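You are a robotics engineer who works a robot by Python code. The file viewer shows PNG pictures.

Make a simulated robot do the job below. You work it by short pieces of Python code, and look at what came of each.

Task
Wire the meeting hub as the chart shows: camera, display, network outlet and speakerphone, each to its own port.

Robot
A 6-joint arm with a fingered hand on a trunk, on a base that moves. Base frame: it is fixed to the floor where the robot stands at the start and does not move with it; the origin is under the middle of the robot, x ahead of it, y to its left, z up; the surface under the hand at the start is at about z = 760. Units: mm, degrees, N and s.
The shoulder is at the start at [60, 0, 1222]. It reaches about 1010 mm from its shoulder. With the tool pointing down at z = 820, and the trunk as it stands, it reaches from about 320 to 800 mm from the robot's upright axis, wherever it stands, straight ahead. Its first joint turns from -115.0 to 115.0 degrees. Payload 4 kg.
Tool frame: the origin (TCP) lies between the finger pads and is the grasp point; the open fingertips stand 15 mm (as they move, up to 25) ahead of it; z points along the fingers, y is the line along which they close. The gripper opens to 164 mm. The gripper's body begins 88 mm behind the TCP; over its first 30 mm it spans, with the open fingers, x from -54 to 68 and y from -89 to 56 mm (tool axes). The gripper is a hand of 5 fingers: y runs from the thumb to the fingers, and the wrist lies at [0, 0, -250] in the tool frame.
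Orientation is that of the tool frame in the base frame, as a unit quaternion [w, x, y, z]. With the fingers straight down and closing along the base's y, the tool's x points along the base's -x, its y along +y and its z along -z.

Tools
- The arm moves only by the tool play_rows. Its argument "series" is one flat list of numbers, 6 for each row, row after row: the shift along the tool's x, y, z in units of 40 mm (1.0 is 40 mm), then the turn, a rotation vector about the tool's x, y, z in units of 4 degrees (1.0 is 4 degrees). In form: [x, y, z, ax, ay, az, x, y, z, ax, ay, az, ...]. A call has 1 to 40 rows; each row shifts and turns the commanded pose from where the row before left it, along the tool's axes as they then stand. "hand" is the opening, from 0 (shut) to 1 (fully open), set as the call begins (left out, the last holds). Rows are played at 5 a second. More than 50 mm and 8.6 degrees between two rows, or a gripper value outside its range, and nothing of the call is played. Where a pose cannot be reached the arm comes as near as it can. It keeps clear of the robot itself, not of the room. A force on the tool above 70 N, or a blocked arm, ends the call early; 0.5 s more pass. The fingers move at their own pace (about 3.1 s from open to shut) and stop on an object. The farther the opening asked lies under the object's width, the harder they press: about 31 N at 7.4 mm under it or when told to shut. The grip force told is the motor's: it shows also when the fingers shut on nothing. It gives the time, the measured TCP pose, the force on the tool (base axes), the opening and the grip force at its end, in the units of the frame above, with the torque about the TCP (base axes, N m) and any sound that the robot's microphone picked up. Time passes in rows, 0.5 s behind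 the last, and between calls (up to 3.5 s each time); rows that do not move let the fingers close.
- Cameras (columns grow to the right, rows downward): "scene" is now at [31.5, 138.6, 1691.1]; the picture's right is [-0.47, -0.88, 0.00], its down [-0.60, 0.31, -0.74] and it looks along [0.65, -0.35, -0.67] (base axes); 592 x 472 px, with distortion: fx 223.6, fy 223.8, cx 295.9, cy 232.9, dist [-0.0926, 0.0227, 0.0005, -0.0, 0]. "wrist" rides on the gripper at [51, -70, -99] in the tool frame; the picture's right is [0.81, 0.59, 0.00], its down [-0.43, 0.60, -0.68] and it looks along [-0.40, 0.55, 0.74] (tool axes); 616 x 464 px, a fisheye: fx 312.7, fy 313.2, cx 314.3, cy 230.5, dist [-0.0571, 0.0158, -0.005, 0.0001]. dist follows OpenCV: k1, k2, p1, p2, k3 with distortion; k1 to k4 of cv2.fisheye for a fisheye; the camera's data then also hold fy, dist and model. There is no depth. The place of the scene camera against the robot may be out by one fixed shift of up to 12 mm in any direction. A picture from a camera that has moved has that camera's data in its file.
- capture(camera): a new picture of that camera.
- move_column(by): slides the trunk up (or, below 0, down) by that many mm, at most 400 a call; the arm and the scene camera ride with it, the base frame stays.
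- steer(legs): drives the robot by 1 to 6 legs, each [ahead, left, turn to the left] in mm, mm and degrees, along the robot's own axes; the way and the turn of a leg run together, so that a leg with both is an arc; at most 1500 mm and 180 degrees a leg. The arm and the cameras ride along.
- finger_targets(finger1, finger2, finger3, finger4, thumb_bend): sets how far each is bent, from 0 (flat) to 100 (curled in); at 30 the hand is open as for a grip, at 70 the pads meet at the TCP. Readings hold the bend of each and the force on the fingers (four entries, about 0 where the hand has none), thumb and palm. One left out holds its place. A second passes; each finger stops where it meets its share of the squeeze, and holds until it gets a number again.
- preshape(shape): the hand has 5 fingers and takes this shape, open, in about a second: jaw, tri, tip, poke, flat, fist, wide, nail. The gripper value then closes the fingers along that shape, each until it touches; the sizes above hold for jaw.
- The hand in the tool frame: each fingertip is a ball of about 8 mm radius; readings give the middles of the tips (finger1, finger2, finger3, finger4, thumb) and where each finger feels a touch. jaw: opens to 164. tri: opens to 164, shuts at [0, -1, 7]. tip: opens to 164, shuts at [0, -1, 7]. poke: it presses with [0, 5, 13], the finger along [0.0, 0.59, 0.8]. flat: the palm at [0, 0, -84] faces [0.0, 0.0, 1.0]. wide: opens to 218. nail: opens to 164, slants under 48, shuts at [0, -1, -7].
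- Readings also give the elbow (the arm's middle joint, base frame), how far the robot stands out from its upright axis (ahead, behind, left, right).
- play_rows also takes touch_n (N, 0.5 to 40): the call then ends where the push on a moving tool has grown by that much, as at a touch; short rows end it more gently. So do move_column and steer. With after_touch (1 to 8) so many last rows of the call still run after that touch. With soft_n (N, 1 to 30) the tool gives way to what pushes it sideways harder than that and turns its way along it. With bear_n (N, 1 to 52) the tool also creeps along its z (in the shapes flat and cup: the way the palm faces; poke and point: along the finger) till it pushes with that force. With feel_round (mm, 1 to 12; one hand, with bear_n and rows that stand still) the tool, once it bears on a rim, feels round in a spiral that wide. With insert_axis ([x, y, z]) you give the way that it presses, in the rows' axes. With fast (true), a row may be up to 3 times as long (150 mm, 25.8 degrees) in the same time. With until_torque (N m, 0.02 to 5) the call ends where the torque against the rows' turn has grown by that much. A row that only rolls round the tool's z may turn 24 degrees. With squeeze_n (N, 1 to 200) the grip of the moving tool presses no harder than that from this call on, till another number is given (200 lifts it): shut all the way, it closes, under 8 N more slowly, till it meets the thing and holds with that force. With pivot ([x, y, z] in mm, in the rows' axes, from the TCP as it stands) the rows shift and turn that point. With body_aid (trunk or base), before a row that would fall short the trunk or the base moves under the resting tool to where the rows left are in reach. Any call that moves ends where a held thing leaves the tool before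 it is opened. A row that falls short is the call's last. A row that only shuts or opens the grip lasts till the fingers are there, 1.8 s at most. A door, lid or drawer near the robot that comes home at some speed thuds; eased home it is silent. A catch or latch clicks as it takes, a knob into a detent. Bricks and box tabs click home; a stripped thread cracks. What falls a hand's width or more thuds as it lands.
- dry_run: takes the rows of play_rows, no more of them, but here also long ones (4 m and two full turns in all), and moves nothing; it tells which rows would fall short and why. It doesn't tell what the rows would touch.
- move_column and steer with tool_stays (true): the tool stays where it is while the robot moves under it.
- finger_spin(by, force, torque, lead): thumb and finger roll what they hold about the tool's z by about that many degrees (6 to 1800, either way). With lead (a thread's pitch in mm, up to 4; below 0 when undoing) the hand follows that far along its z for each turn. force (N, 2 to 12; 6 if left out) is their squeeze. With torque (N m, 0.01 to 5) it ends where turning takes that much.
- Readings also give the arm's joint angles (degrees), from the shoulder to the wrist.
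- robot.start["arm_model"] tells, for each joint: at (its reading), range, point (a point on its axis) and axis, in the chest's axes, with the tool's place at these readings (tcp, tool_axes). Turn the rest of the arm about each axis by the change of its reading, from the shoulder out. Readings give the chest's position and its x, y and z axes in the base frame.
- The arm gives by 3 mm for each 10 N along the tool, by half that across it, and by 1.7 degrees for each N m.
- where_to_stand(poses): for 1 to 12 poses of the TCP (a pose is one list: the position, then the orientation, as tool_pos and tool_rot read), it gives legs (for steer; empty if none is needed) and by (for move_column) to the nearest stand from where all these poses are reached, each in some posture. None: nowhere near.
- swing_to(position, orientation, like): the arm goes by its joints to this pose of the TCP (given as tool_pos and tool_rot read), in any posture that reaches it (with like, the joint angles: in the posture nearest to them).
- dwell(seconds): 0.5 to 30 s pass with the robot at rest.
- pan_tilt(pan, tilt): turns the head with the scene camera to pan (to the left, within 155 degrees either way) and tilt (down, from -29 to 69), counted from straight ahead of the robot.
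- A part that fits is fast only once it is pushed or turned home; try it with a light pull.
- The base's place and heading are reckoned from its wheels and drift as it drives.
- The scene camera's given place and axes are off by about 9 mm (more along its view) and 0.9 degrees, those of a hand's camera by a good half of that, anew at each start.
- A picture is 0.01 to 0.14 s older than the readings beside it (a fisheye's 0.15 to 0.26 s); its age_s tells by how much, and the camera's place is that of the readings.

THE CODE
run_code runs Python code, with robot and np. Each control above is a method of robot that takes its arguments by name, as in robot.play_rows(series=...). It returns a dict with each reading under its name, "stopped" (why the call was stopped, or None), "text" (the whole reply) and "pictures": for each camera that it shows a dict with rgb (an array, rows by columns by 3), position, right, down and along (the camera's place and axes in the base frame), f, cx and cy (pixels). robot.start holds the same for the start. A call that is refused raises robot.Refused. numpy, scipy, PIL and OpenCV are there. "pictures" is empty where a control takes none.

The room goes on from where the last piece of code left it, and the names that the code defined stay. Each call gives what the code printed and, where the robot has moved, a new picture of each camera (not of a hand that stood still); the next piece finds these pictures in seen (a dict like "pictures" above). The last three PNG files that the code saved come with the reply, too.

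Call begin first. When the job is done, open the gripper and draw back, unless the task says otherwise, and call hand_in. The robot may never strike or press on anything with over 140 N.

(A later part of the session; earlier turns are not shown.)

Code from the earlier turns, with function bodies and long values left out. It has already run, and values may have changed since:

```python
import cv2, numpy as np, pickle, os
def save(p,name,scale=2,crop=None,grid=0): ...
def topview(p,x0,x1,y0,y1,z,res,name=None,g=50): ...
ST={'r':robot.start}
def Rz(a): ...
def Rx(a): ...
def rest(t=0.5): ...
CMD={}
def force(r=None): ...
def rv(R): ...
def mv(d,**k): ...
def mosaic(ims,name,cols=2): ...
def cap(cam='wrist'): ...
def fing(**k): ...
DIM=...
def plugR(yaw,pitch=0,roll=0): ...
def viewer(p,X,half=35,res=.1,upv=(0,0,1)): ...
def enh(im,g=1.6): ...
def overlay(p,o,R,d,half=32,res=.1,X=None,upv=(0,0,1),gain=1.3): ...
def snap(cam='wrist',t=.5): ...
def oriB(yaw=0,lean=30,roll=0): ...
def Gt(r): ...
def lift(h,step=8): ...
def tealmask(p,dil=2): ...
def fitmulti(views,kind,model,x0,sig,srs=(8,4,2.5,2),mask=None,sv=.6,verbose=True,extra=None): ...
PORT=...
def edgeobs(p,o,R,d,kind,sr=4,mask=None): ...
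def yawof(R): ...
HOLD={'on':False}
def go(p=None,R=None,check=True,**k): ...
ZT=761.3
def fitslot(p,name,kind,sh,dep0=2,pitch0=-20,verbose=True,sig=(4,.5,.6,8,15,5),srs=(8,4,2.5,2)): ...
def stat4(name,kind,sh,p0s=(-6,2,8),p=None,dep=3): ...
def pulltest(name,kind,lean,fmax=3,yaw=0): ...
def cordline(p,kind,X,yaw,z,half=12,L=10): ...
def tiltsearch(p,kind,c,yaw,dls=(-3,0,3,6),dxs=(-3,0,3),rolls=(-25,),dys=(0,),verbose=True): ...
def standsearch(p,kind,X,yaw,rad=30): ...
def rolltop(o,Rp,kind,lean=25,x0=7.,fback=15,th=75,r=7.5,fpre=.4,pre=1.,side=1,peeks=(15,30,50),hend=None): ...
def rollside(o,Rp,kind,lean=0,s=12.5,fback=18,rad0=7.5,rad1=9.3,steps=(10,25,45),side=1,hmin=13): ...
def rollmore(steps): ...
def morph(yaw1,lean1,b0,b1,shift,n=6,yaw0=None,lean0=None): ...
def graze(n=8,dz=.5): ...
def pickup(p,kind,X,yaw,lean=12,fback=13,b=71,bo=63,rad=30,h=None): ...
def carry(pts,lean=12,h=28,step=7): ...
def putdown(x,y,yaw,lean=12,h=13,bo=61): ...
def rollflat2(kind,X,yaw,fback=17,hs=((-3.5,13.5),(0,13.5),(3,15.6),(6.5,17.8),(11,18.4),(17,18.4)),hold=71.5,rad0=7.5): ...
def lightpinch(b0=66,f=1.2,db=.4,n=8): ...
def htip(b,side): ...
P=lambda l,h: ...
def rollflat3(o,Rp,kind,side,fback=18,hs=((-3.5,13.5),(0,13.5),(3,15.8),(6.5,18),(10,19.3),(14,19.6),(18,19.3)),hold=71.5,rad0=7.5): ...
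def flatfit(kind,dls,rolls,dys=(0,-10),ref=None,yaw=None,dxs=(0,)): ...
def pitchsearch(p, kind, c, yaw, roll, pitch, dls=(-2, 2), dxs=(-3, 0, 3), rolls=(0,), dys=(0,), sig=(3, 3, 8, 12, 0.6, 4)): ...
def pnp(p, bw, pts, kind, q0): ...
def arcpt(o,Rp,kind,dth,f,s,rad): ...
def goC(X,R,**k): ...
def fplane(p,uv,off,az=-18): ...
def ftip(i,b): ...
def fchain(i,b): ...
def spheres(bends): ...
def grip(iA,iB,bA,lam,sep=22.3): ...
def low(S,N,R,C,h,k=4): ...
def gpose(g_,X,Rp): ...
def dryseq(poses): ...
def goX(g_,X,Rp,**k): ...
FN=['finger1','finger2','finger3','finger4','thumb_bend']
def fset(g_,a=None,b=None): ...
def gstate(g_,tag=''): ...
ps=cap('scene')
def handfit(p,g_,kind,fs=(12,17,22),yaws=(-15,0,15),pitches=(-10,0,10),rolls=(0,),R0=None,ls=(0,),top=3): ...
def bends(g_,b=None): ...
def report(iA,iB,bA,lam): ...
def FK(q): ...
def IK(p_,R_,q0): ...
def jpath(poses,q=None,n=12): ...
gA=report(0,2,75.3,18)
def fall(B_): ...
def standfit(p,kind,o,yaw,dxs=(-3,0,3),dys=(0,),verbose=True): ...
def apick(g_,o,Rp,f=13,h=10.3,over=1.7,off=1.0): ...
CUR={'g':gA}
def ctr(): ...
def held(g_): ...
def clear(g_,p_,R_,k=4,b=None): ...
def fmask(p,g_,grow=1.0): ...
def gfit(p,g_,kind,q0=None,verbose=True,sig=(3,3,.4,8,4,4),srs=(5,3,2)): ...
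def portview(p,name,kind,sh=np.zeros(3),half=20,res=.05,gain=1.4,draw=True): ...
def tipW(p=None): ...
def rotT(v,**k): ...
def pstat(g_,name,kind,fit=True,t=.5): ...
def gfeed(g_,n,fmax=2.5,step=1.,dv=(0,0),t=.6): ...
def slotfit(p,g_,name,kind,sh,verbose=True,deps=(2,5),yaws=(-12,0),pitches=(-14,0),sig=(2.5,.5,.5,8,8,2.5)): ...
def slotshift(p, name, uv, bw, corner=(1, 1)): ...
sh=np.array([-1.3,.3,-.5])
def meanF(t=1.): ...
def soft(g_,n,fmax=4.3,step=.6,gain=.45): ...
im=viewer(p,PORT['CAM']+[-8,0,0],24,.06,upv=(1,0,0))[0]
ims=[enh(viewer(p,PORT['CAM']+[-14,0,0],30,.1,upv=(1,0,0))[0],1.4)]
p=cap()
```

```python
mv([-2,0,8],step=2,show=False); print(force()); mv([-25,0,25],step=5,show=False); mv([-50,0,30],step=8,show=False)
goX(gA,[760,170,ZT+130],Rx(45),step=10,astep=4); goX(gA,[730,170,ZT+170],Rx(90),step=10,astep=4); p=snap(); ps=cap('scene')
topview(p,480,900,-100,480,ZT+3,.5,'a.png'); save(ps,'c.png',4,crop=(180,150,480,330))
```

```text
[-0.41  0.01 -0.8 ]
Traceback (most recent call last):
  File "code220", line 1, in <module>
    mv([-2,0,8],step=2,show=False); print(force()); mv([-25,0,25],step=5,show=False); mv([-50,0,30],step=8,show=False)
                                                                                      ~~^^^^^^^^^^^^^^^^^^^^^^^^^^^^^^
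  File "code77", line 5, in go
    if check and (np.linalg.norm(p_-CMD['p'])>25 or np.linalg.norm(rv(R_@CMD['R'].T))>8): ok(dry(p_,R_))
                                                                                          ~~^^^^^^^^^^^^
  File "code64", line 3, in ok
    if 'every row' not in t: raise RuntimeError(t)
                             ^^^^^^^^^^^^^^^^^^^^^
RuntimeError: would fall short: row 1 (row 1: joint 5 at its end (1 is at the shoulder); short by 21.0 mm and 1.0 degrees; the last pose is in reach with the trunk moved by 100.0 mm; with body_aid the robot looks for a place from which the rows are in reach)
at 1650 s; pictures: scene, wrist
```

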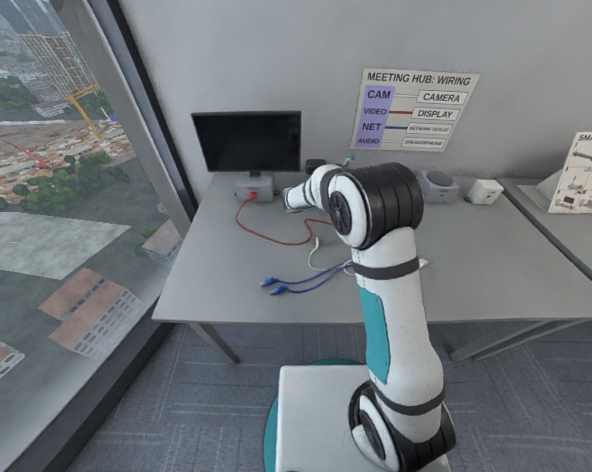

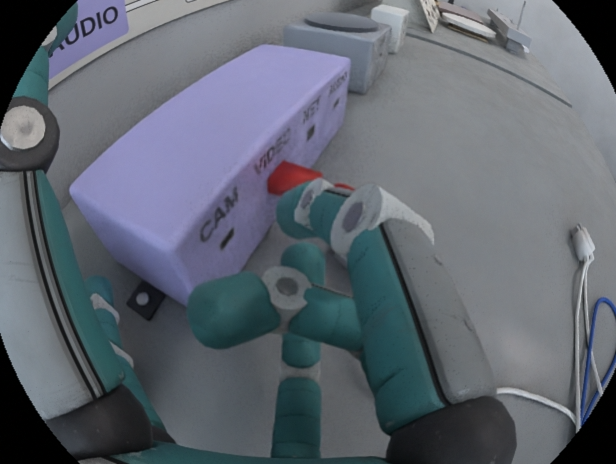

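```python
for X,ro in (([810,150,ZT+100],20),([770,160,ZT+130],50),([740,150,ZT+170],90)):
    print(clear(gA,*gpose(gA,X,Rx(ro)),k=2)); goX(gA,X,Rx(ro),step=8,astep=4)
p=snap(); ps=cap('scene')
topview(p,480,900,-100,480,ZT+3,.5,'a.png'); save(ps,'c.png',4,crop=(180,150,480,330))
```

```text
[(24.3, 'camhead', 'f4.1'), (42.4, 'hub', 'f4.tip')]
[(51.2, 'camhead', 'f4.tip'), (91.4, 'hub', 'f4.tip')]
[(113.9, 'hub', 'f5.tip'), (131.9, 'camhead', 'f4.tip')]
at 1657 s; pictures: scene, wrist, a.png, c.png
```

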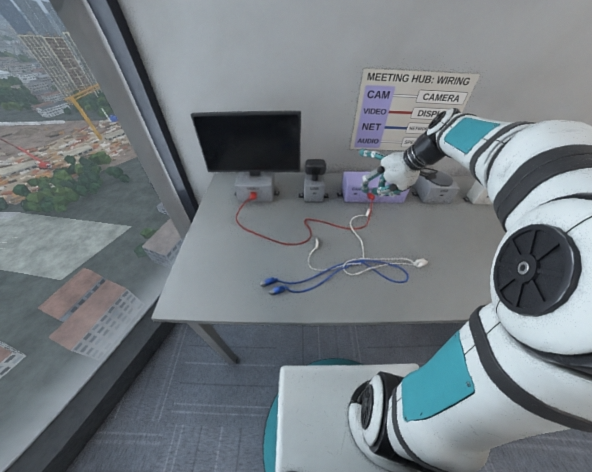

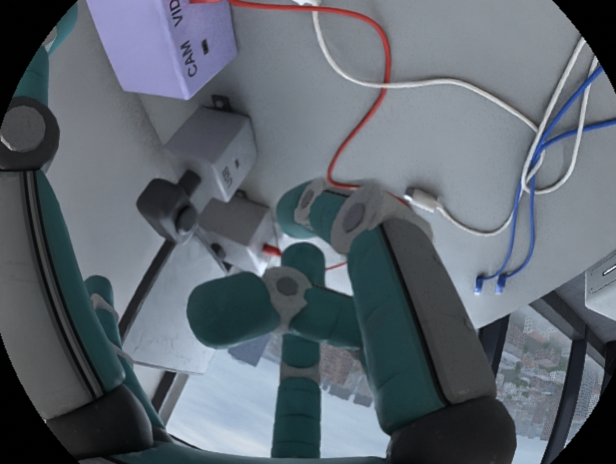

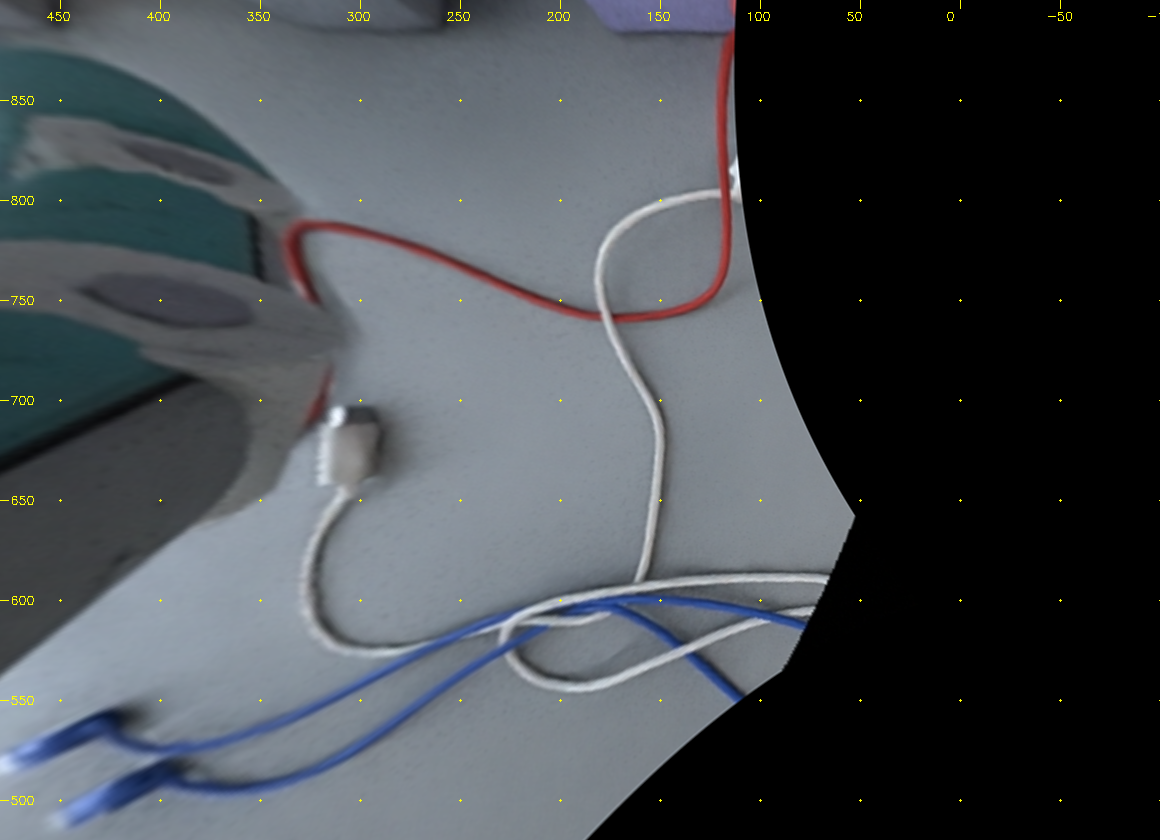

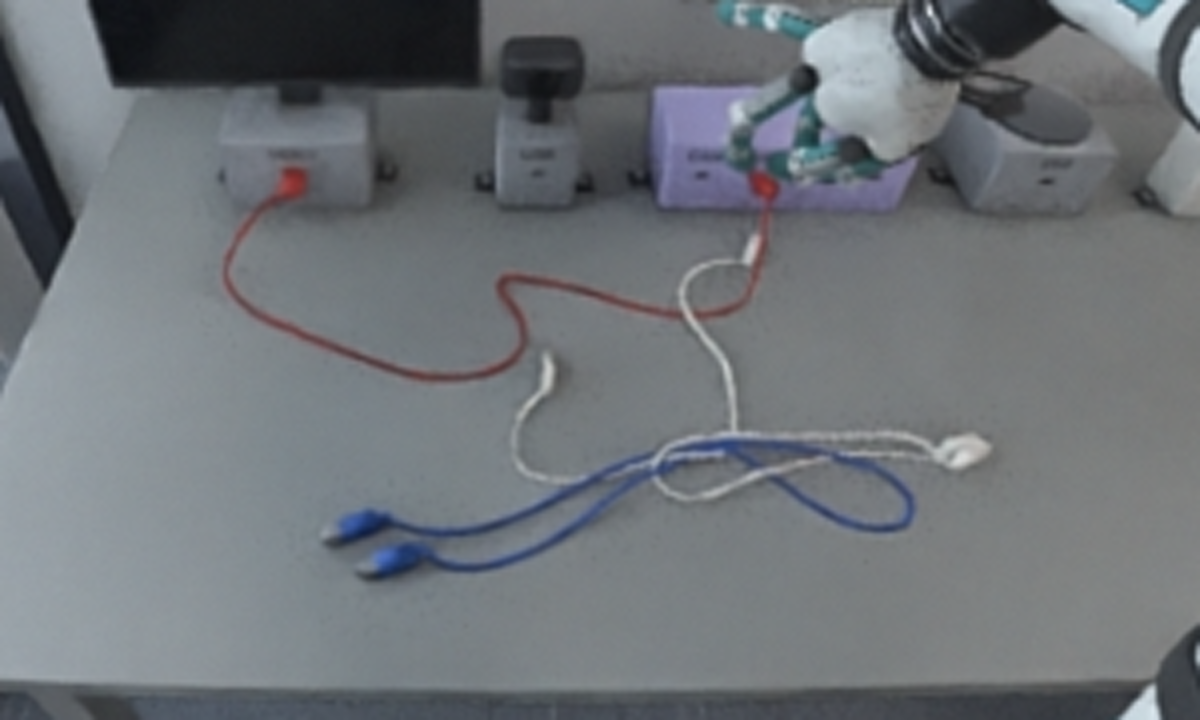

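```python
fing(finger1=40,finger3=0); fing(finger2=0); rest(1.5); fing(thumb_bend=100); rest(2); fing(finger1=60,finger4=60); rest(1)
print(ST['r']['fingertips'],ST['r']['joint angles'])
gS=grip(3,0,68.2,0)
def symc(X,yaw,lean,b=(62,0,0,62,100)):
    R_=oriB(yaw,lean); p_=np.array(X,float)-R_@Gt(13); return p_,R_
for yw,ln in ((170,5),(170,-5)):
    print(clear(gS,*symc([812,104,ZT+12],yw,ln),b=[62,0,0,62,100])); 
    jpath([symc([790,120,ZT+90],yw,ln),symc([812,104,ZT+12],yw,ln),symc([700,215,ZT+30],yw,ln)])
go(*symc([785,130,ZT+75],170,0),step=8,astep=4,show=False); p=snap()
topview(p,720,890,20,220,ZT+8,.25,'a.png')
```

```text
[[27.6, -8.7, 6.6], [68.9, 94.1, -11.1], [-68.0, 93.0, -9.4], [-27.7, -9.6, 7.5], [0.1, 27.8, -34.9]] [17.1, 1.9, 0.0, 103.0, 29.0, 61.3, -157.8]
[(3.7, 'desk', 'f1.tip'), (14.0, 'hub', 'f5.0'), (102.8, 'wall', 'cam'), (111.6, 'cambase', 'f4.1')]
[   7.   28.    0.   75.    0.   82. -177.]  J7 -177.0 -159.0 min|J6| 63.0 J4max 101.0
[   8.   35.    0.   76.    0.   75. -178.]  J7 -178.0 -177.0 min|J6| 75.0 J4max 76.0
[  -3.   15.    0.  102.    1.   68. -168.]  J7 -178.0 -168.0 min|J6| 68.0 J4max 102.0
[(4.3, 'desk', 'f1.tip'), (29.4, 'hub', 'f5.0'), (113.5, 'cambase', 'f4.1'), (118.7, 'camhead', 'f4.0')]
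[   7.   20.    0.   86.   -0.   69. -177.]  J7 -177.0 -159.0 min|J6| 62.0 J4max 101.0
[   8.   27.    0.   87.   -0.   61. -178.]  J7 -178.0 -177.0 min|J6| 61.0 J4max 87.0
[  -4.    8.    0.  110.   -1.   56. -166.]  J7 -177.0 -166.0 min|J6| 56.0 J4max 110.0
Traceback (most recent call last):
  File "code222", line 9, in <module>
    go(*symc([785,130,ZT+75],170,0),step=8,astep=4,show=False); p=snap()
    ~~^^^^^^^^^^^^^^^^^^^^^^^^^^^^^^^^^^^^^^^^^^^^^^^^^^^^^^^^
  File "code77", line 5, in go
    if check and (np.linalg.norm(p_-CMD['p'])>25 or np.linalg.norm(rv(R_@CMD['R'].T))>8): ok(dry(p_,R_))
                                                                                          ~~^^^^^^^^^^^^
  File "code64", line 3, in ok
    if 'every row' not in t: raise RuntimeError(t)
                             ^^^^^^^^^^^^^^^^^^^^^
RuntimeError: would fall short: row 6 (row 6: joint 6 at its end (1 is at the shoulder); short by 11.0 mm and 6.0 degrees; no clear posture reaches the last pose from here; it does with the base -71.0 mm ahead and -71.0 to the left; it does with the tool turned by [-14.0, -6.0, 0.0] degrees about the base axes; with body_aid the robot looks for a place from which the rows are in reach)
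at 1666 s; pictures: scene, wrist
```

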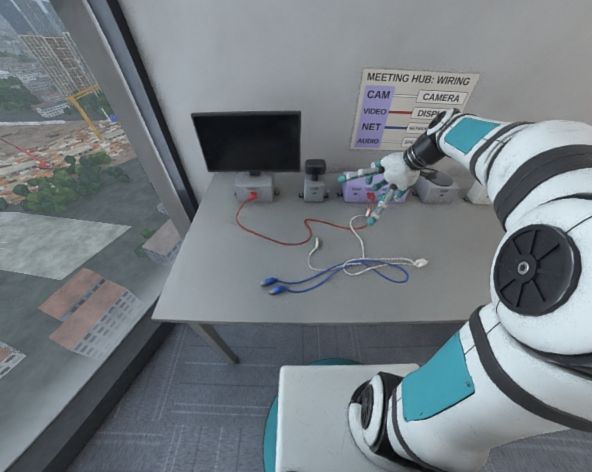

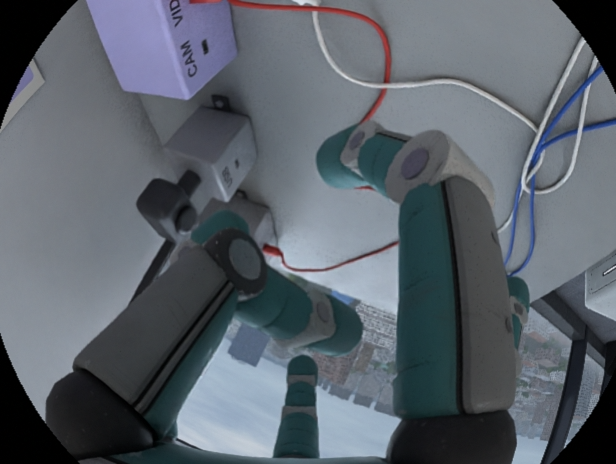

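```python
def mkgrip(iA,iB,bA,lam,sep=22.3):
    g_=grip(iA,iB,bA,lam,sep); g_['side']=1 if g_['M'].T[1,2]<0 else -1; return g_
def setg(g_,b,a=None):
    B_=bends(g_,b); 
    if a is not None: B_[g_['iA']]=a
    k=B_.index(100); cur=ST['r']['bend']
    if cur[k]<90:
        fall([30 if B_[i]>0 else 0 for i in range(5)]); rest(1.5); fing(**{FN[k]:100.}); rest(2)
    fall(B_); rest(1.2); CUR['g']=g_; print(ST['r']['fingertips'],ST['r']['finger forces'])
gR=mkgrip(3,1,68.2,178); print(gR['side'],gR['bB'],gpose(gR,[0,0,0],Rx(90*gR['side']))[1].round(2))
Rq=Rz(-10)@Rx(90*gR['side'])
print(clear(gR,*gpose(gR,[812,104,ZT+12],Rq)))
p1,R1_=gpose(gR,[750,130,ZT+150],Rq)
for a in (60,-60):
    print(rv(R1_@Rz(a)@CMD['R'].T).round())
jpath([(p1,R1_@Rz(-90)),(p1,R1_),gpose(gR,[812,104,ZT+12],Rq),gpose(gR,[700,215,ZT+30],Rq)])
```

```text
1 68.44999999999895 [[-0.58  0.81  0.03]
 [ 0.81  0.58 -0.  ]
 [-0.02  0.03 -1.  ]]
[(4.0, 'desk', 'f4.tip'), (24.4, 'hub', 'f3.0'), (116.8, 'camhead', 'f2.0'), (119.5, 'cambase', 'f2.0')]
[  31.   31. -158.]
[ -9.  27. -43.]
[   6.   14.    0.   85.   -0.   78. -122.]  J7 -154.0 -122.0 min|J6| 62.0 J4max 102.0
[  6.  14.   0.  85.  -0.  78. -32.]  J7 -114.0 -32.0 min|J6| 78.0 J4max 85.0
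[  8.  29.   0.  84.  -0.  65. -34.]  J7 -34.0 -32.0 min|J6| 65.0 J4max 86.0
[ -4.  10.   0. 108.  -1.  60. -22.]  J7 -33.0 -22.0 min|J6| 60.0 J4max 108.0
at 1666 s; pictures: none, as the robot has not moved
```

```python
go(p1,R1_@Rz(-90),step=8,astep=5,show=False); go(p1,R1_,step=8,astep=6,show=False); setg(gR,62,62)
goX(gR,[800,115,ZT+75],Rq,step=8); p=snap()
topview(p,720,890,20,220,ZT+8,.25,'a.png')
o1,R1=standsearch(p,'white',[820,104,ZT+8],-10,rad=28)
mosaic([overlay(p,o1,R1,DIM['white'],28,.09)],'b.png',1)
```

```text
[[110.5, -36.6, -10.3], [14.3, 19.4, 6.5], [12.4, -17.4, -47.0], [-22.8, -8.1, 7.9], [-0.3, -119.2, -13.3]] [0.1, 0.0, 0.0, 0.0, 0.0, 0.0]
white front [831.1  97.4] yaw -19.4 table 761.3 n 34
[(992, 28, [833.4, 97.3, -17.9]), (935, 28, [833.1, 97.3, -18.1]), (933, 31, [831.2, 97.7, -18.9]), (673, 23, [827.2, 98.7, -19.3])]
at 1683 s; pictures: scene, wrist, a.png, b.png
```

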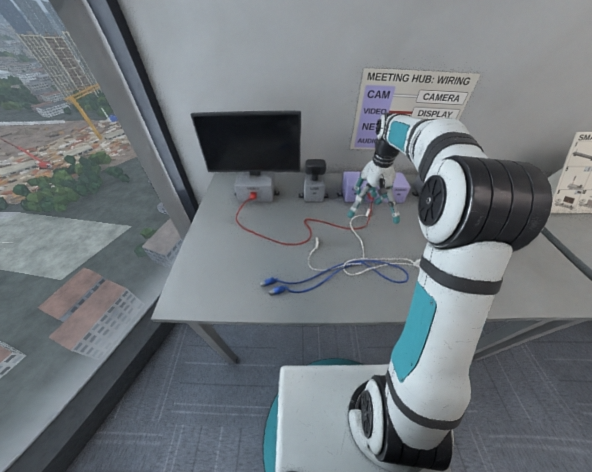

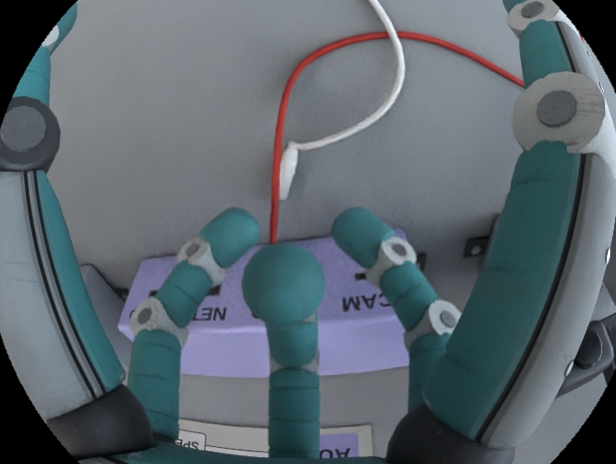

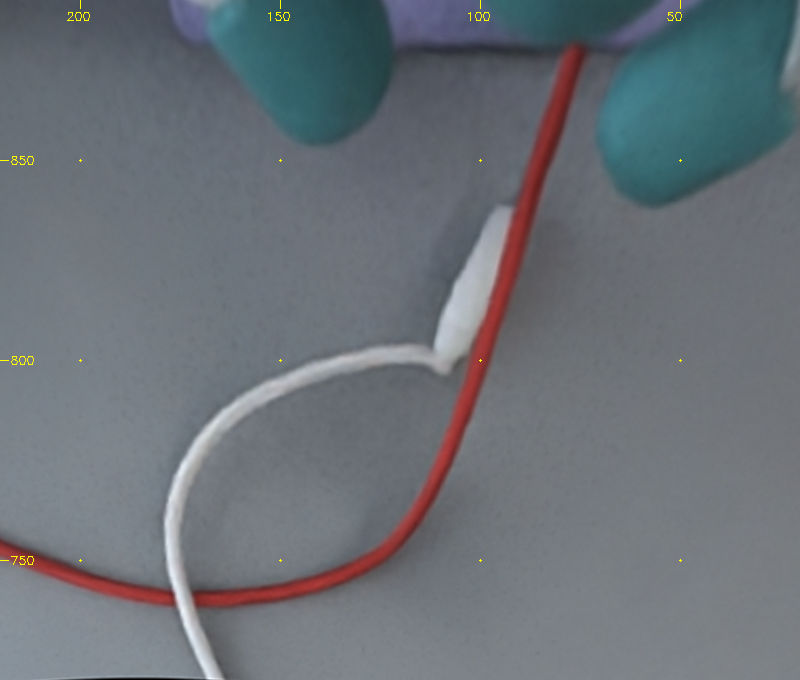

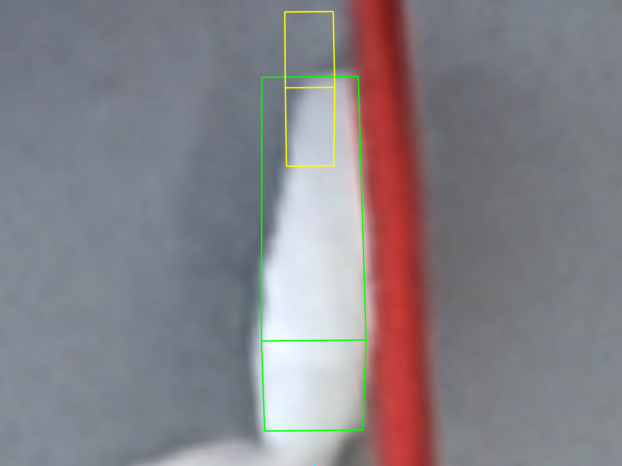

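```python
gC=mkgrip(3,1,69.5,178,sep=17.5); print(gC['bB'])
def cordpick(g_,X,yaw,h=8.8,b=71.5):
    Rq=Rz(yaw)@Rx(90*g_['side']); X=np.array([X[0],X[1],ZT]); fset(g_,64,64)
    print(clear(g_,*gpose(g_,X+[0,0,h],Rq),k=3))
    goX(g_,X+[0,0,70],Rq,step=8,astep=5); goX(g_,X+[0,0,16],Rq,step=5); goX(g_,X+[0,0,h+2],Rq,step=2); rest(.5); gstate(g_,'low')
    for i in range(7):
        ff=ST['r']['finger forces']
        if max(ff[g_['iA']],ff[g_['iB']])>.35 or force()[2]>.9: break
        mv([0,0,-.8],step=1,show=False); rest(.5)
    mv([0,0,.6],step=1,show=False); rest(.5); gstate(g_,'touch')
    fset(g_,b,b); rest(1); gstate(g_,'shut'); return Rq
Rq=cordpick(gC,[801,128],-92)
p=cap(); im1=enh(viewer(p,ctr(),40,.12)[0],1.2)
mv([-6,20,3],step=2,show=False); p=snap(); gstate(gC)
mosaic([im1,enh(viewer(p,ctr(),40,.12)[0],1.2)],'a.png',2)
```

```text
69.59999999999889
[(0.8, 'desk', 'f2.tip'), (26.5, 'hub', 'f2.0'), (36.8, 'cambase', 'f1.tip')]
low A [-20.7  -6.8   7.6] B [12.  17.4  6.9] sep 40.7 n [-0.8  -0.59  0.02] ff [0.0, 0.0, 0.1, 0.1, 0.1] h [10.8 11.4] F [ 0.1 -0.1 -0.2] touch None None
touch A [-19.2  -6.    5.7] B [11.6 16.   6. ] sep 37.9 n [-0.81 -0.58 -0.01] ff [0.1, 0.8, 0.0, 1.8, 0.1] h [8.8 8.5] F [ 0.  -0.2  2.8] touch [-15.8, -10.0, 15.8] [13.7, 12.7, 15.6]
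shut A [-13.8  -5.3   7.8] B [10.7 13.2  8.1] sep 30.7 n [-0.8  -0.6  -0.01] ff [0.0, 2.3, 0.1, 2.4, 0.0] h [7.8 7.6] F [-0.  -0.1  4.6] touch [-11.2, -9.2, 17.0] [14.3, 9.2, 17.1]
 A [-11.1  -3.2  10.1] B [ 9.5 12.1  9.6] sep 25.7 n [-0.8  -0.6   0.02] ff [0.0, 2.6, 0.0, 1.3, 0.0] h [9.3 9.8] F [ 0.5 -1.   3.3] touch [-9.8, -7.8, 18.8] [14.0, 8.4, 18.8]
at 1703 s; pictures: scene, wrist, a.png
```

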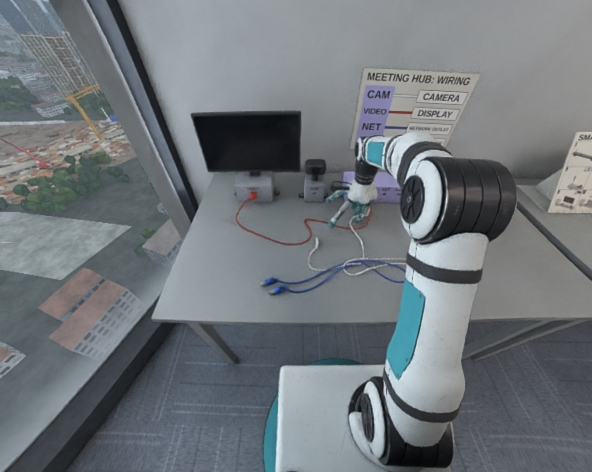

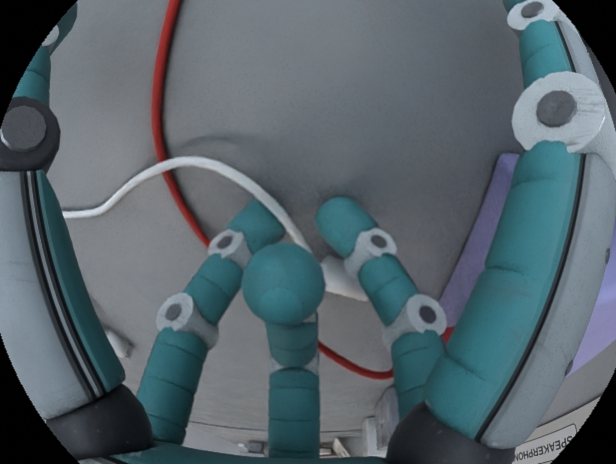

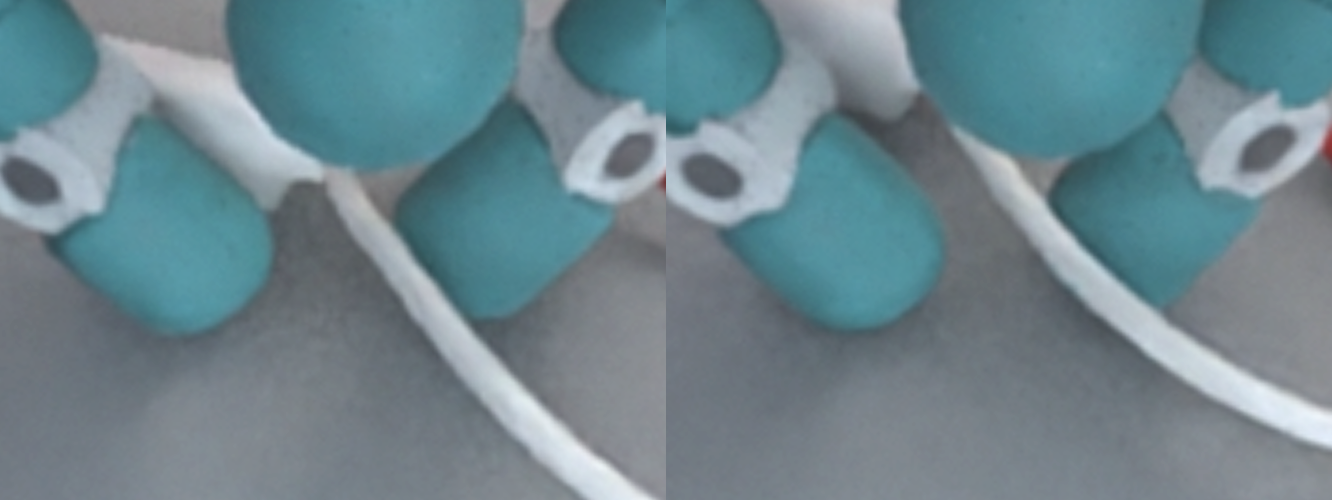

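```python
for i in range(3):
    mv([0,0,1.5],step=1,show=False); rest(.7); gstate(gC,i)
    if force()[2]<.7: break
p=cap(); mosaic([enh(viewer(p,ctr(),40,.12)[0],1.2)],'a.png',1)
```

```text
0 A [-8.  -3.7 10.6] B [7.  8.2 9.2] sep 19.2 n [-0.78 -0.62  0.07] ff [0.1, 0.0, 0.1, 0.0, 0.1] h [7.3 8.7] F [-0.2 -0.   0.3] touch None None
at 1705 s; pictures: scene, wrist, a.png
```

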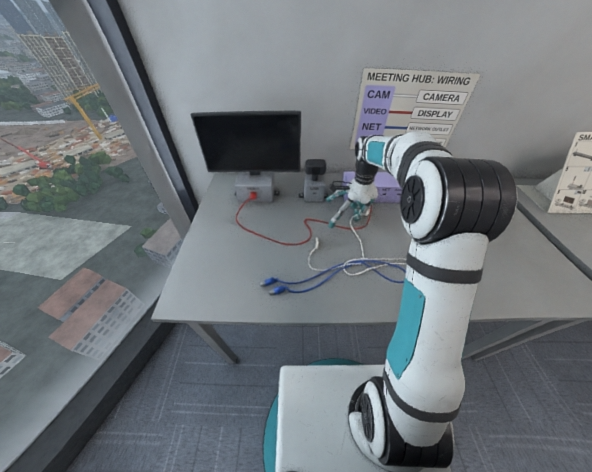

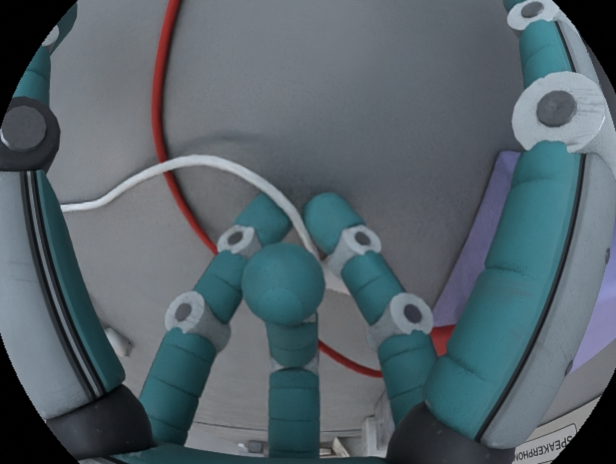

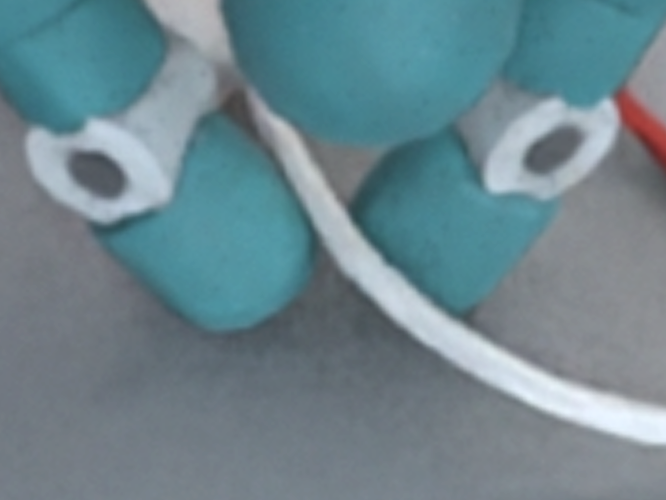

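```python
mv([0,0,1.5],step=1,show=False); fset(gC,71.8,71.8); rest(1); gstate(gC)
mv([-8,25,3],step=2.5,show=False); p=snap(); gstate(gC); ims=[enh(viewer(p,ctr()+[0,-15,0],50,.15)[0],1.2)]
mv([-15,10,35],step=3,show=False); p=snap(); gstate(gC); ims.append(enh(viewer(p,ctr()+[0,-15,0],50,.15)[0],1.2))
mosaic(ims,'a.png',2); save(cap('scene'),'c.png',5,crop=(280,170,420,290))
```

```text
A [-7.  -1.7  6.4] B [4.1 6.2 5.7] sep 13.6 n [-0.81 -0.58  0.05] ff [0.0, 0.0, 0.1, 0.0, 0.0] h [12.9 13.6] F [ 0.1 -0.2 -0.1] touch None None
 A [-7.  -1.7  6.4] B [4.1 6.2 5.7] sep 13.6 n [-0.81 -0.58  0.05] ff [0.1, 0.1, 0.0, 0.0, 0.1] h [16.3 17. ] F [-0.1  0.2  0. ] touch None None
 A [-7.  -1.7  6.4] B [4.1 6.2 5.7] sep 13.6 n [-0.81 -0.58  0.05] ff [0.1, 0.0, 0.0, 0.0, 0.0] h [50.9 51.6] F [-0.1 -0.  -0. ] touch None None
at 1714 s; pictures: scene, wrist, a.png, c.png
```

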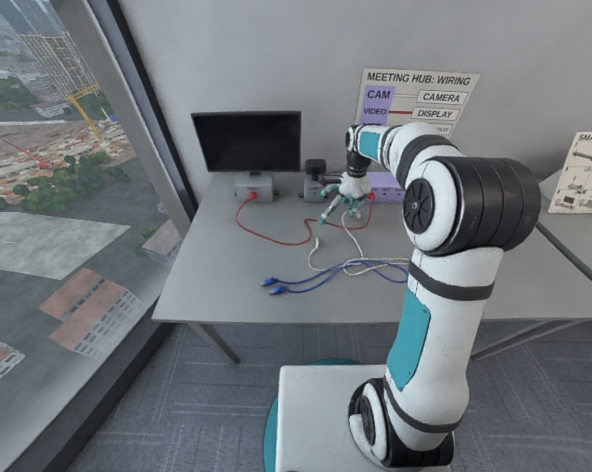

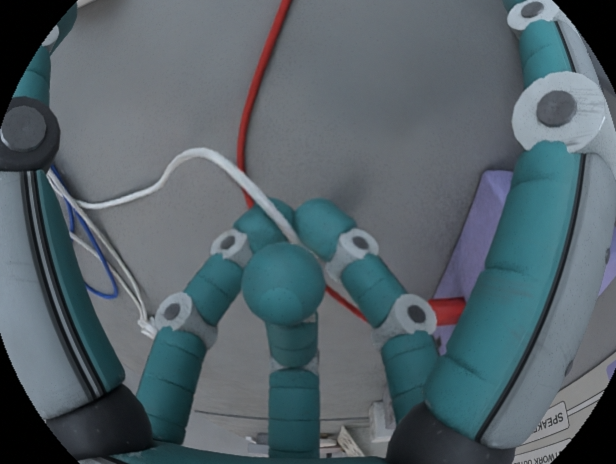

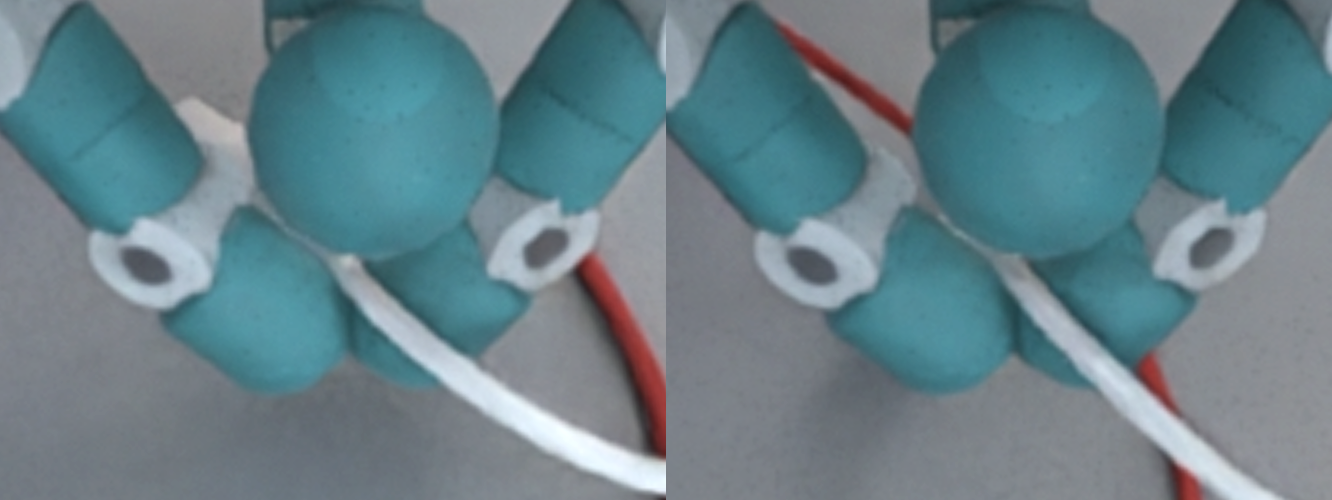

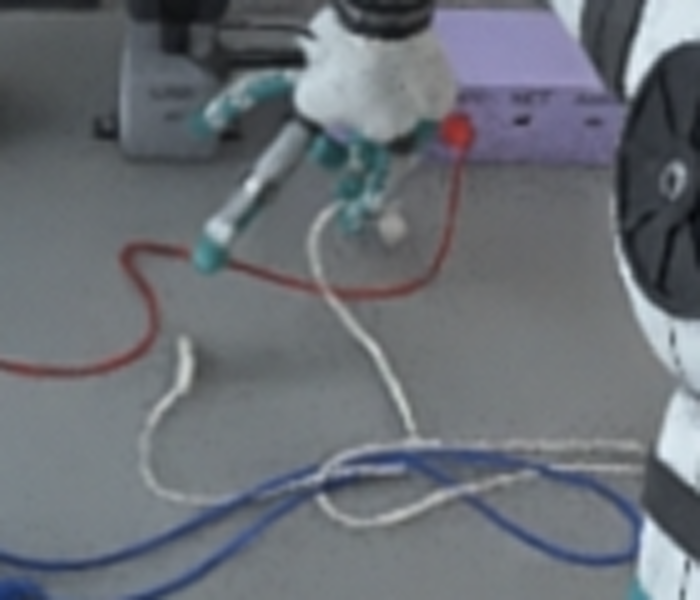

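```python
Rq=Rz(-85)@Rx(90*gC['side'])
goX(gC,[735,205,ZT+55],Rq,step=4); goX(gC,[690,222,ZT+45],Rq,step=4); goX(gC,[678,228,ZT+12],Rq,step=3); rest(.5)
fset(gC,63,63); rest(.8); lift(30,step=4); lift(45); p=snap()
topview(p,560,800,80,340,ZT+8,.3,'a.png')
```

```text
at 1729 s; pictures: scene, wrist, a.png
```

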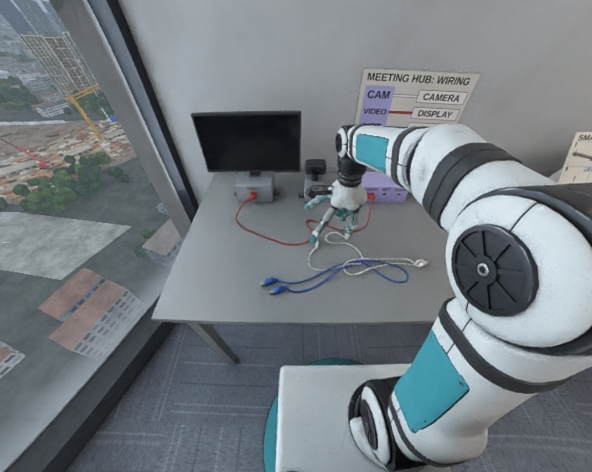

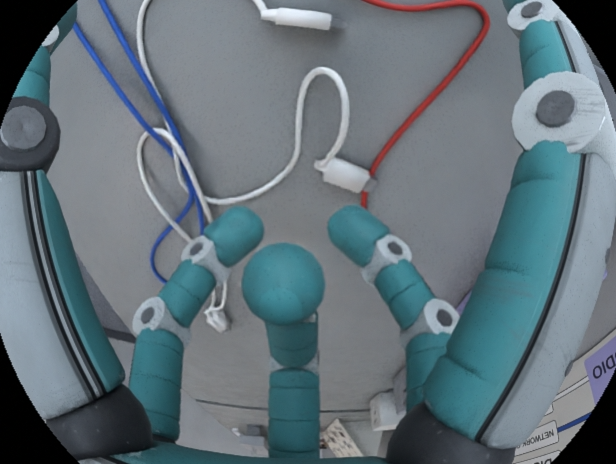

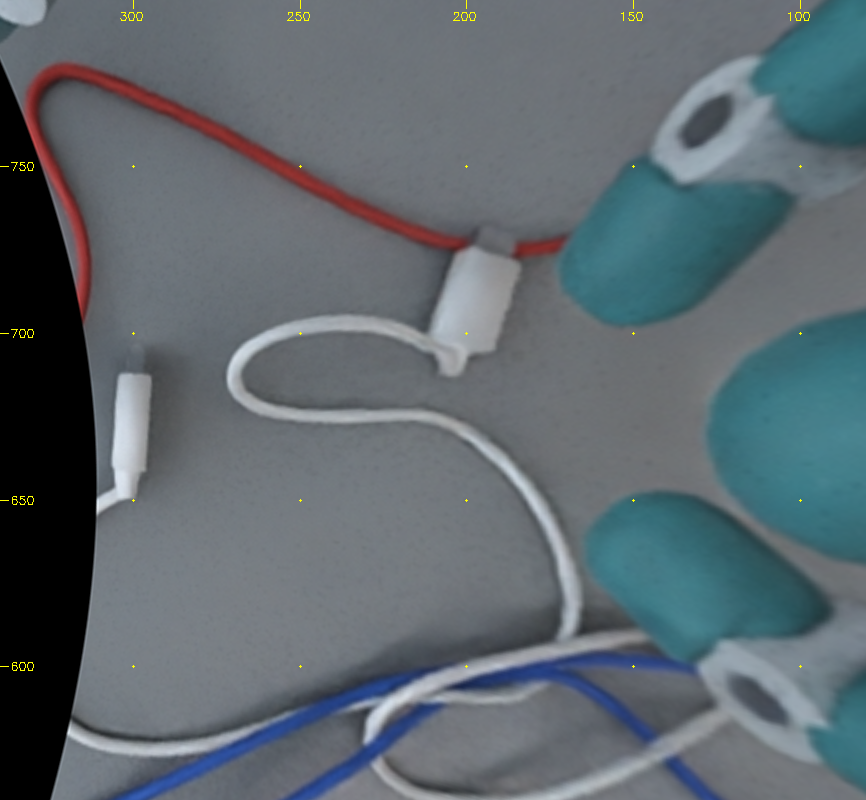

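```python
pT=p
o1,R1=standsearch(p,'white',[708,197,ZT+8],-15,rad=24)
def freefit(p,kind,o,yaw,mask=None,rolls=(75,90,105),pitches=(0,-6),dxs=(-2,2),verbose=True):
    d=DIM[kind]; tm=tealmask(p,2) if mask is None else mask; out=[]
    def m(q):
        a=np.radians(q[4]); h=abs(np.sin(a))*d['W']/2+abs(np.cos(a))*d['T']/2
        return [(np.array([q[0],q[1],q[3]+h+max(0,-d['L']*np.sin(np.radians(q[5])))]),plugR(q[2],q[5],q[4]),d)]
    for ro in rolls:
      for pt in pitches:
        for dx in dxs:
            f=np.array([o[0],o[1],0])+Rz(yaw)@[dx,0,0]
            q,_=fitmulti([p],kind,m,[f[0],f[1],yaw,ZT,ro,pt],[3,3,5,.4,8,3],srs=(5,3,2),sv=.01,mask=tm,verbose=False)
            ob=edgeobs(p,*m(q)[0],kind,1.0,tm); out.append((sum(min(w[5],30) for w in ob),len(ob),q))
    out.sort(key=lambda a:-a[0])
    if verbose: print([(round(a[0]),a[1],a[2].round(1).tolist()) for a in out[:3]])
    return m(out[0][2])[0][:2]
o2,R2_=freefit(p,'white',o1,yawof(R1))
ims=[overlay(p,o2,R2_,DIM['white'],28,.09)]
gA=mkgrip(0,2,75.3,18); yaw=yawof(R2_); Rpk=Rz(yaw)@Rx(90); Xp=o2+Rz(yaw)@[-13,0,0]; Xp[2]=ZT+10
p1,R1_=gpose(gA,Xp+[0,0,130],Rpk)
go(p1,CMD['R'],step=10,show=False); setg(gA,58)
go(p1,R1_@Rz(90),step=10,astep=6,show=False); go(p1,R1_,step=10,astep=6,show=False); print(ST['r']['joint angles'])
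goX(gA,Xp+[0,8,38],Rpk,step=10); p=snap()
o3,R3_=freefit(p,'white',o2,yaw,mask=fmask(p,gA)); ims.append(overlay(p,o3,R3_,DIM['white'],28,.09)); mosaic(ims,'a.png',2)
```

```text
white front [721.5 195.6] yaw -18.1 table 761.4 n 26
[(1227, 29, [724.7, 194.5, -18.4]), (1185, 27, [724.8, 194.4, -18.4]), (1050, 25, [721.5, 195.6, -17.9]), (526, 17, [716.8, 197.0, -18.6])]
[(1190, 42, [723.9, 195.0, -20.5, 761.4, 105.4, -3.9]), (1161, 41, [723.9, 194.6, -20.0, 761.3, 107.5, -2.7]), (1159, 41, [723.7, 195.5, -21.5, 761.3, 104.9, -5.4])]
[[-0.1, -0.3, -0.9], [-12.7, -17.0, -47.2], [-19.6, 28.0, 7.1], [-112.7, -35.9, -11.2], [-0.3, -119.2, -13.3]] [0.0, 0.1, 0.1, 0.0, 0.0, 0.0]
[6.6, -9.2, 0.0, 119.1, 19.3, 44.2, -126.1]
[(322, 17, [723.3, 189.5, -24.4, 761.4, 84.8, -0.9]), (263, 14, [724.8, 197.6, -9.5, 761.4, 86.6, -5.8]), (250, 14, [723.9, 196.6, -8.0, 761.5, 81.8, -7.6])]
at 1749 s; pictures: scene, wrist, a.png
```

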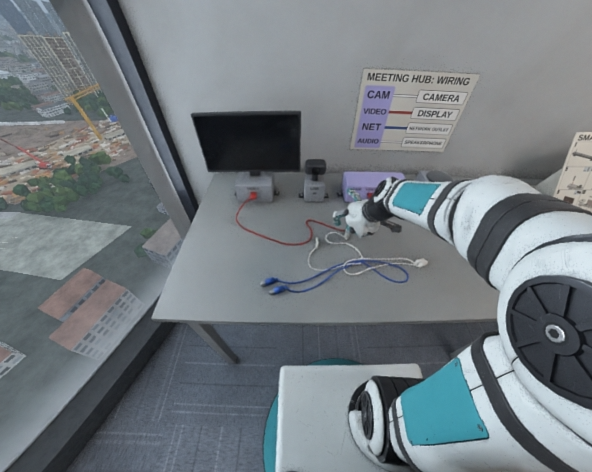

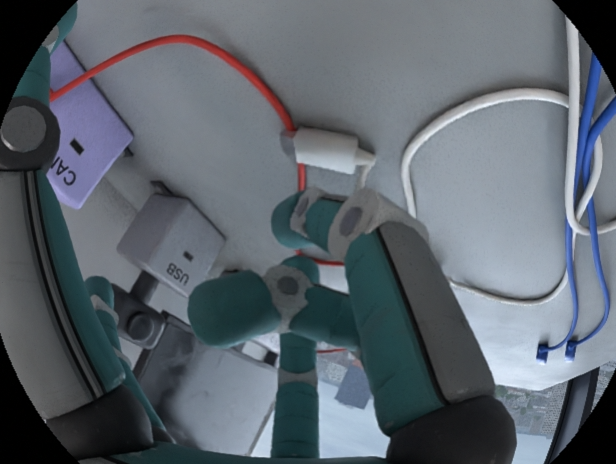

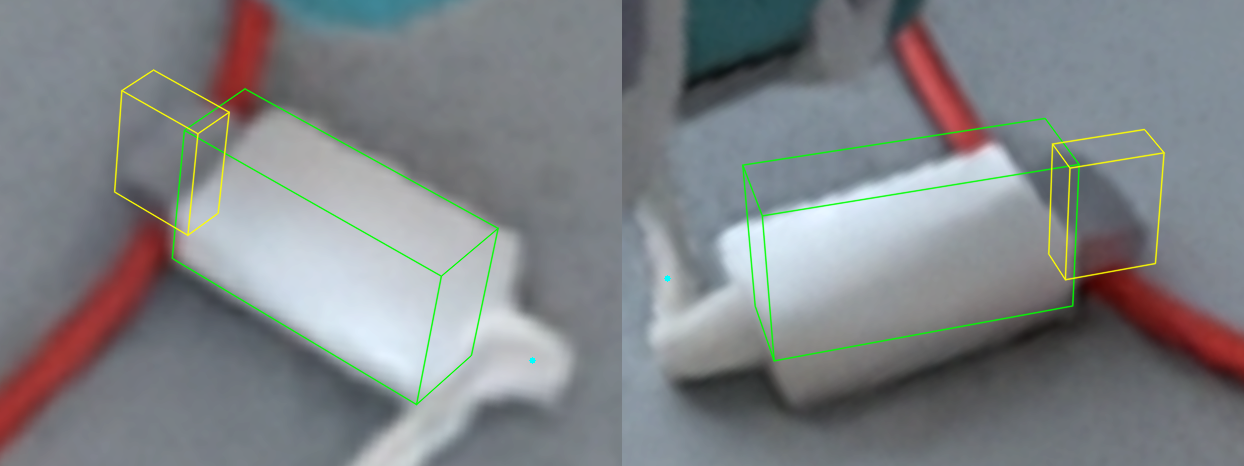

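```python
pU=p
def fit2(views,masks,kind,o,yaw,rolls=(135,155,175),pitches=(0,-6),dxs=(-2,2),dys=(-3,0)):
    d=DIM[kind]; out=[]
    def m(q):
        a=np.radians(q[4]); h=abs(np.sin(a))*d['W']/2+abs(np.cos(a))*d['T']/2
        return [(np.array([q[0],q[1],q[3]+h+max(0,-d['L']*np.sin(np.radians(q[5])))]),plugR(q[2],q[5],q[4]),d)]
    for ro in rolls:
      for pt in pitches:
        for dx in dxs:
          for dy in dys:
            f=np.array([o[0],o[1],0])+Rz(yaw)@[dx,dy,0]
            q,_=fitmulti(views,kind,m,[f[0],f[1],yaw,ZT,ro,pt],[3,3,5,.5,12,4],srs=(6,3,2),sv=.6,mask=None,verbose=False)
            ob=[w for v,k in zip(views,masks) for w in edgeobs(v,*m(q)[0],kind,1.3,k)]; out.append((sum(min(w[5],30) for w in ob),len(ob),q))
    out.sort(key=lambda a:-a[0]); print([(round(a[0]),a[1],a[2].round(1).tolist()) for a in out[:4]])
    return m(out[0][2])[0][:2]
o4,R4=fit2([pT,pU],[tealmask(pT,2),tealmask(pU,2)],'white',[722,193],-17)
mosaic([overlay(v,o4,R4,DIM['white'],28,.09) for v in (pT,pU)],'a.png',2)
```

```text
[(2856, 101, [723.3, 192.1, -16.0, 761.5, 183.7, 2.7]), (2854, 101, [723.2, 192.1, -16.0, 761.6, 183.8, 2.6]), (2830, 101, [723.2, 192.1, -16.0, 761.6, 183.6, 2.6]), (2800, 100, [723.2, 192.1, -16.0, 761.6, 183.4, 2.7])]
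at 1749 s; pictures: a.png
```

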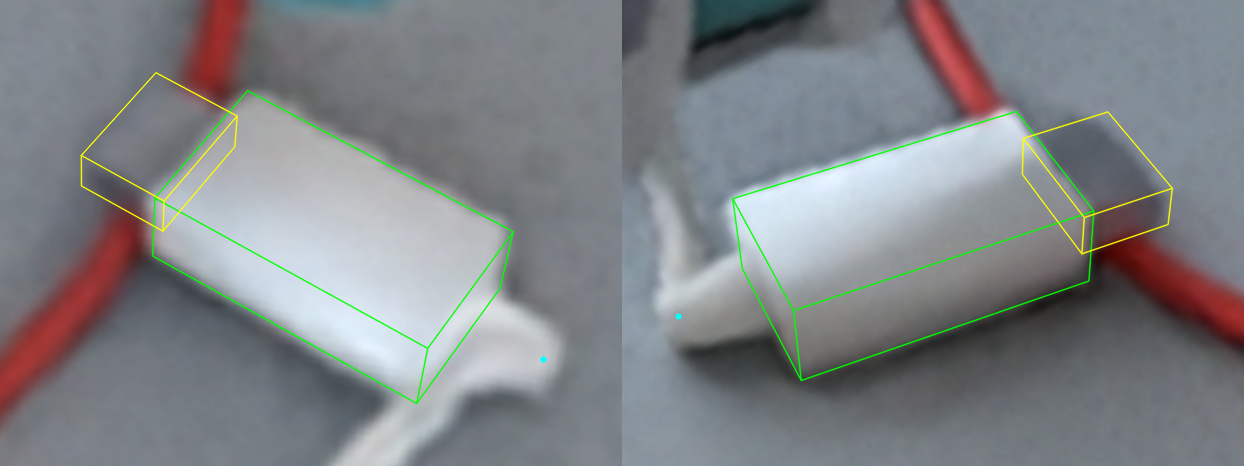

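```python
gC2=mkgrip(0,2,70,2,sep=15.5); lift(30); fset(gA,70.3,70.3)
Rq=Rz(-95)@Rx(90*gC2['side'])
goX(gC2,[700,226,ZT+60],Rq,step=8,astep=5); p=snap(); 
ims=[enh(viewer(p,[700,215,ZT+8],45,.15)[0],1.2)]
topview(p,650,760,160,290,ZT+12,.2,'b.png')
print(ST['r']['joint angles'])
mosaic(ims,'a.png',1)
```

```text
[-5.2, 10.4, 0.0, 103.0, -2.3, 67.0, -43.3]
at 1755 s; pictures: scene, wrist, b.png, a.png
```

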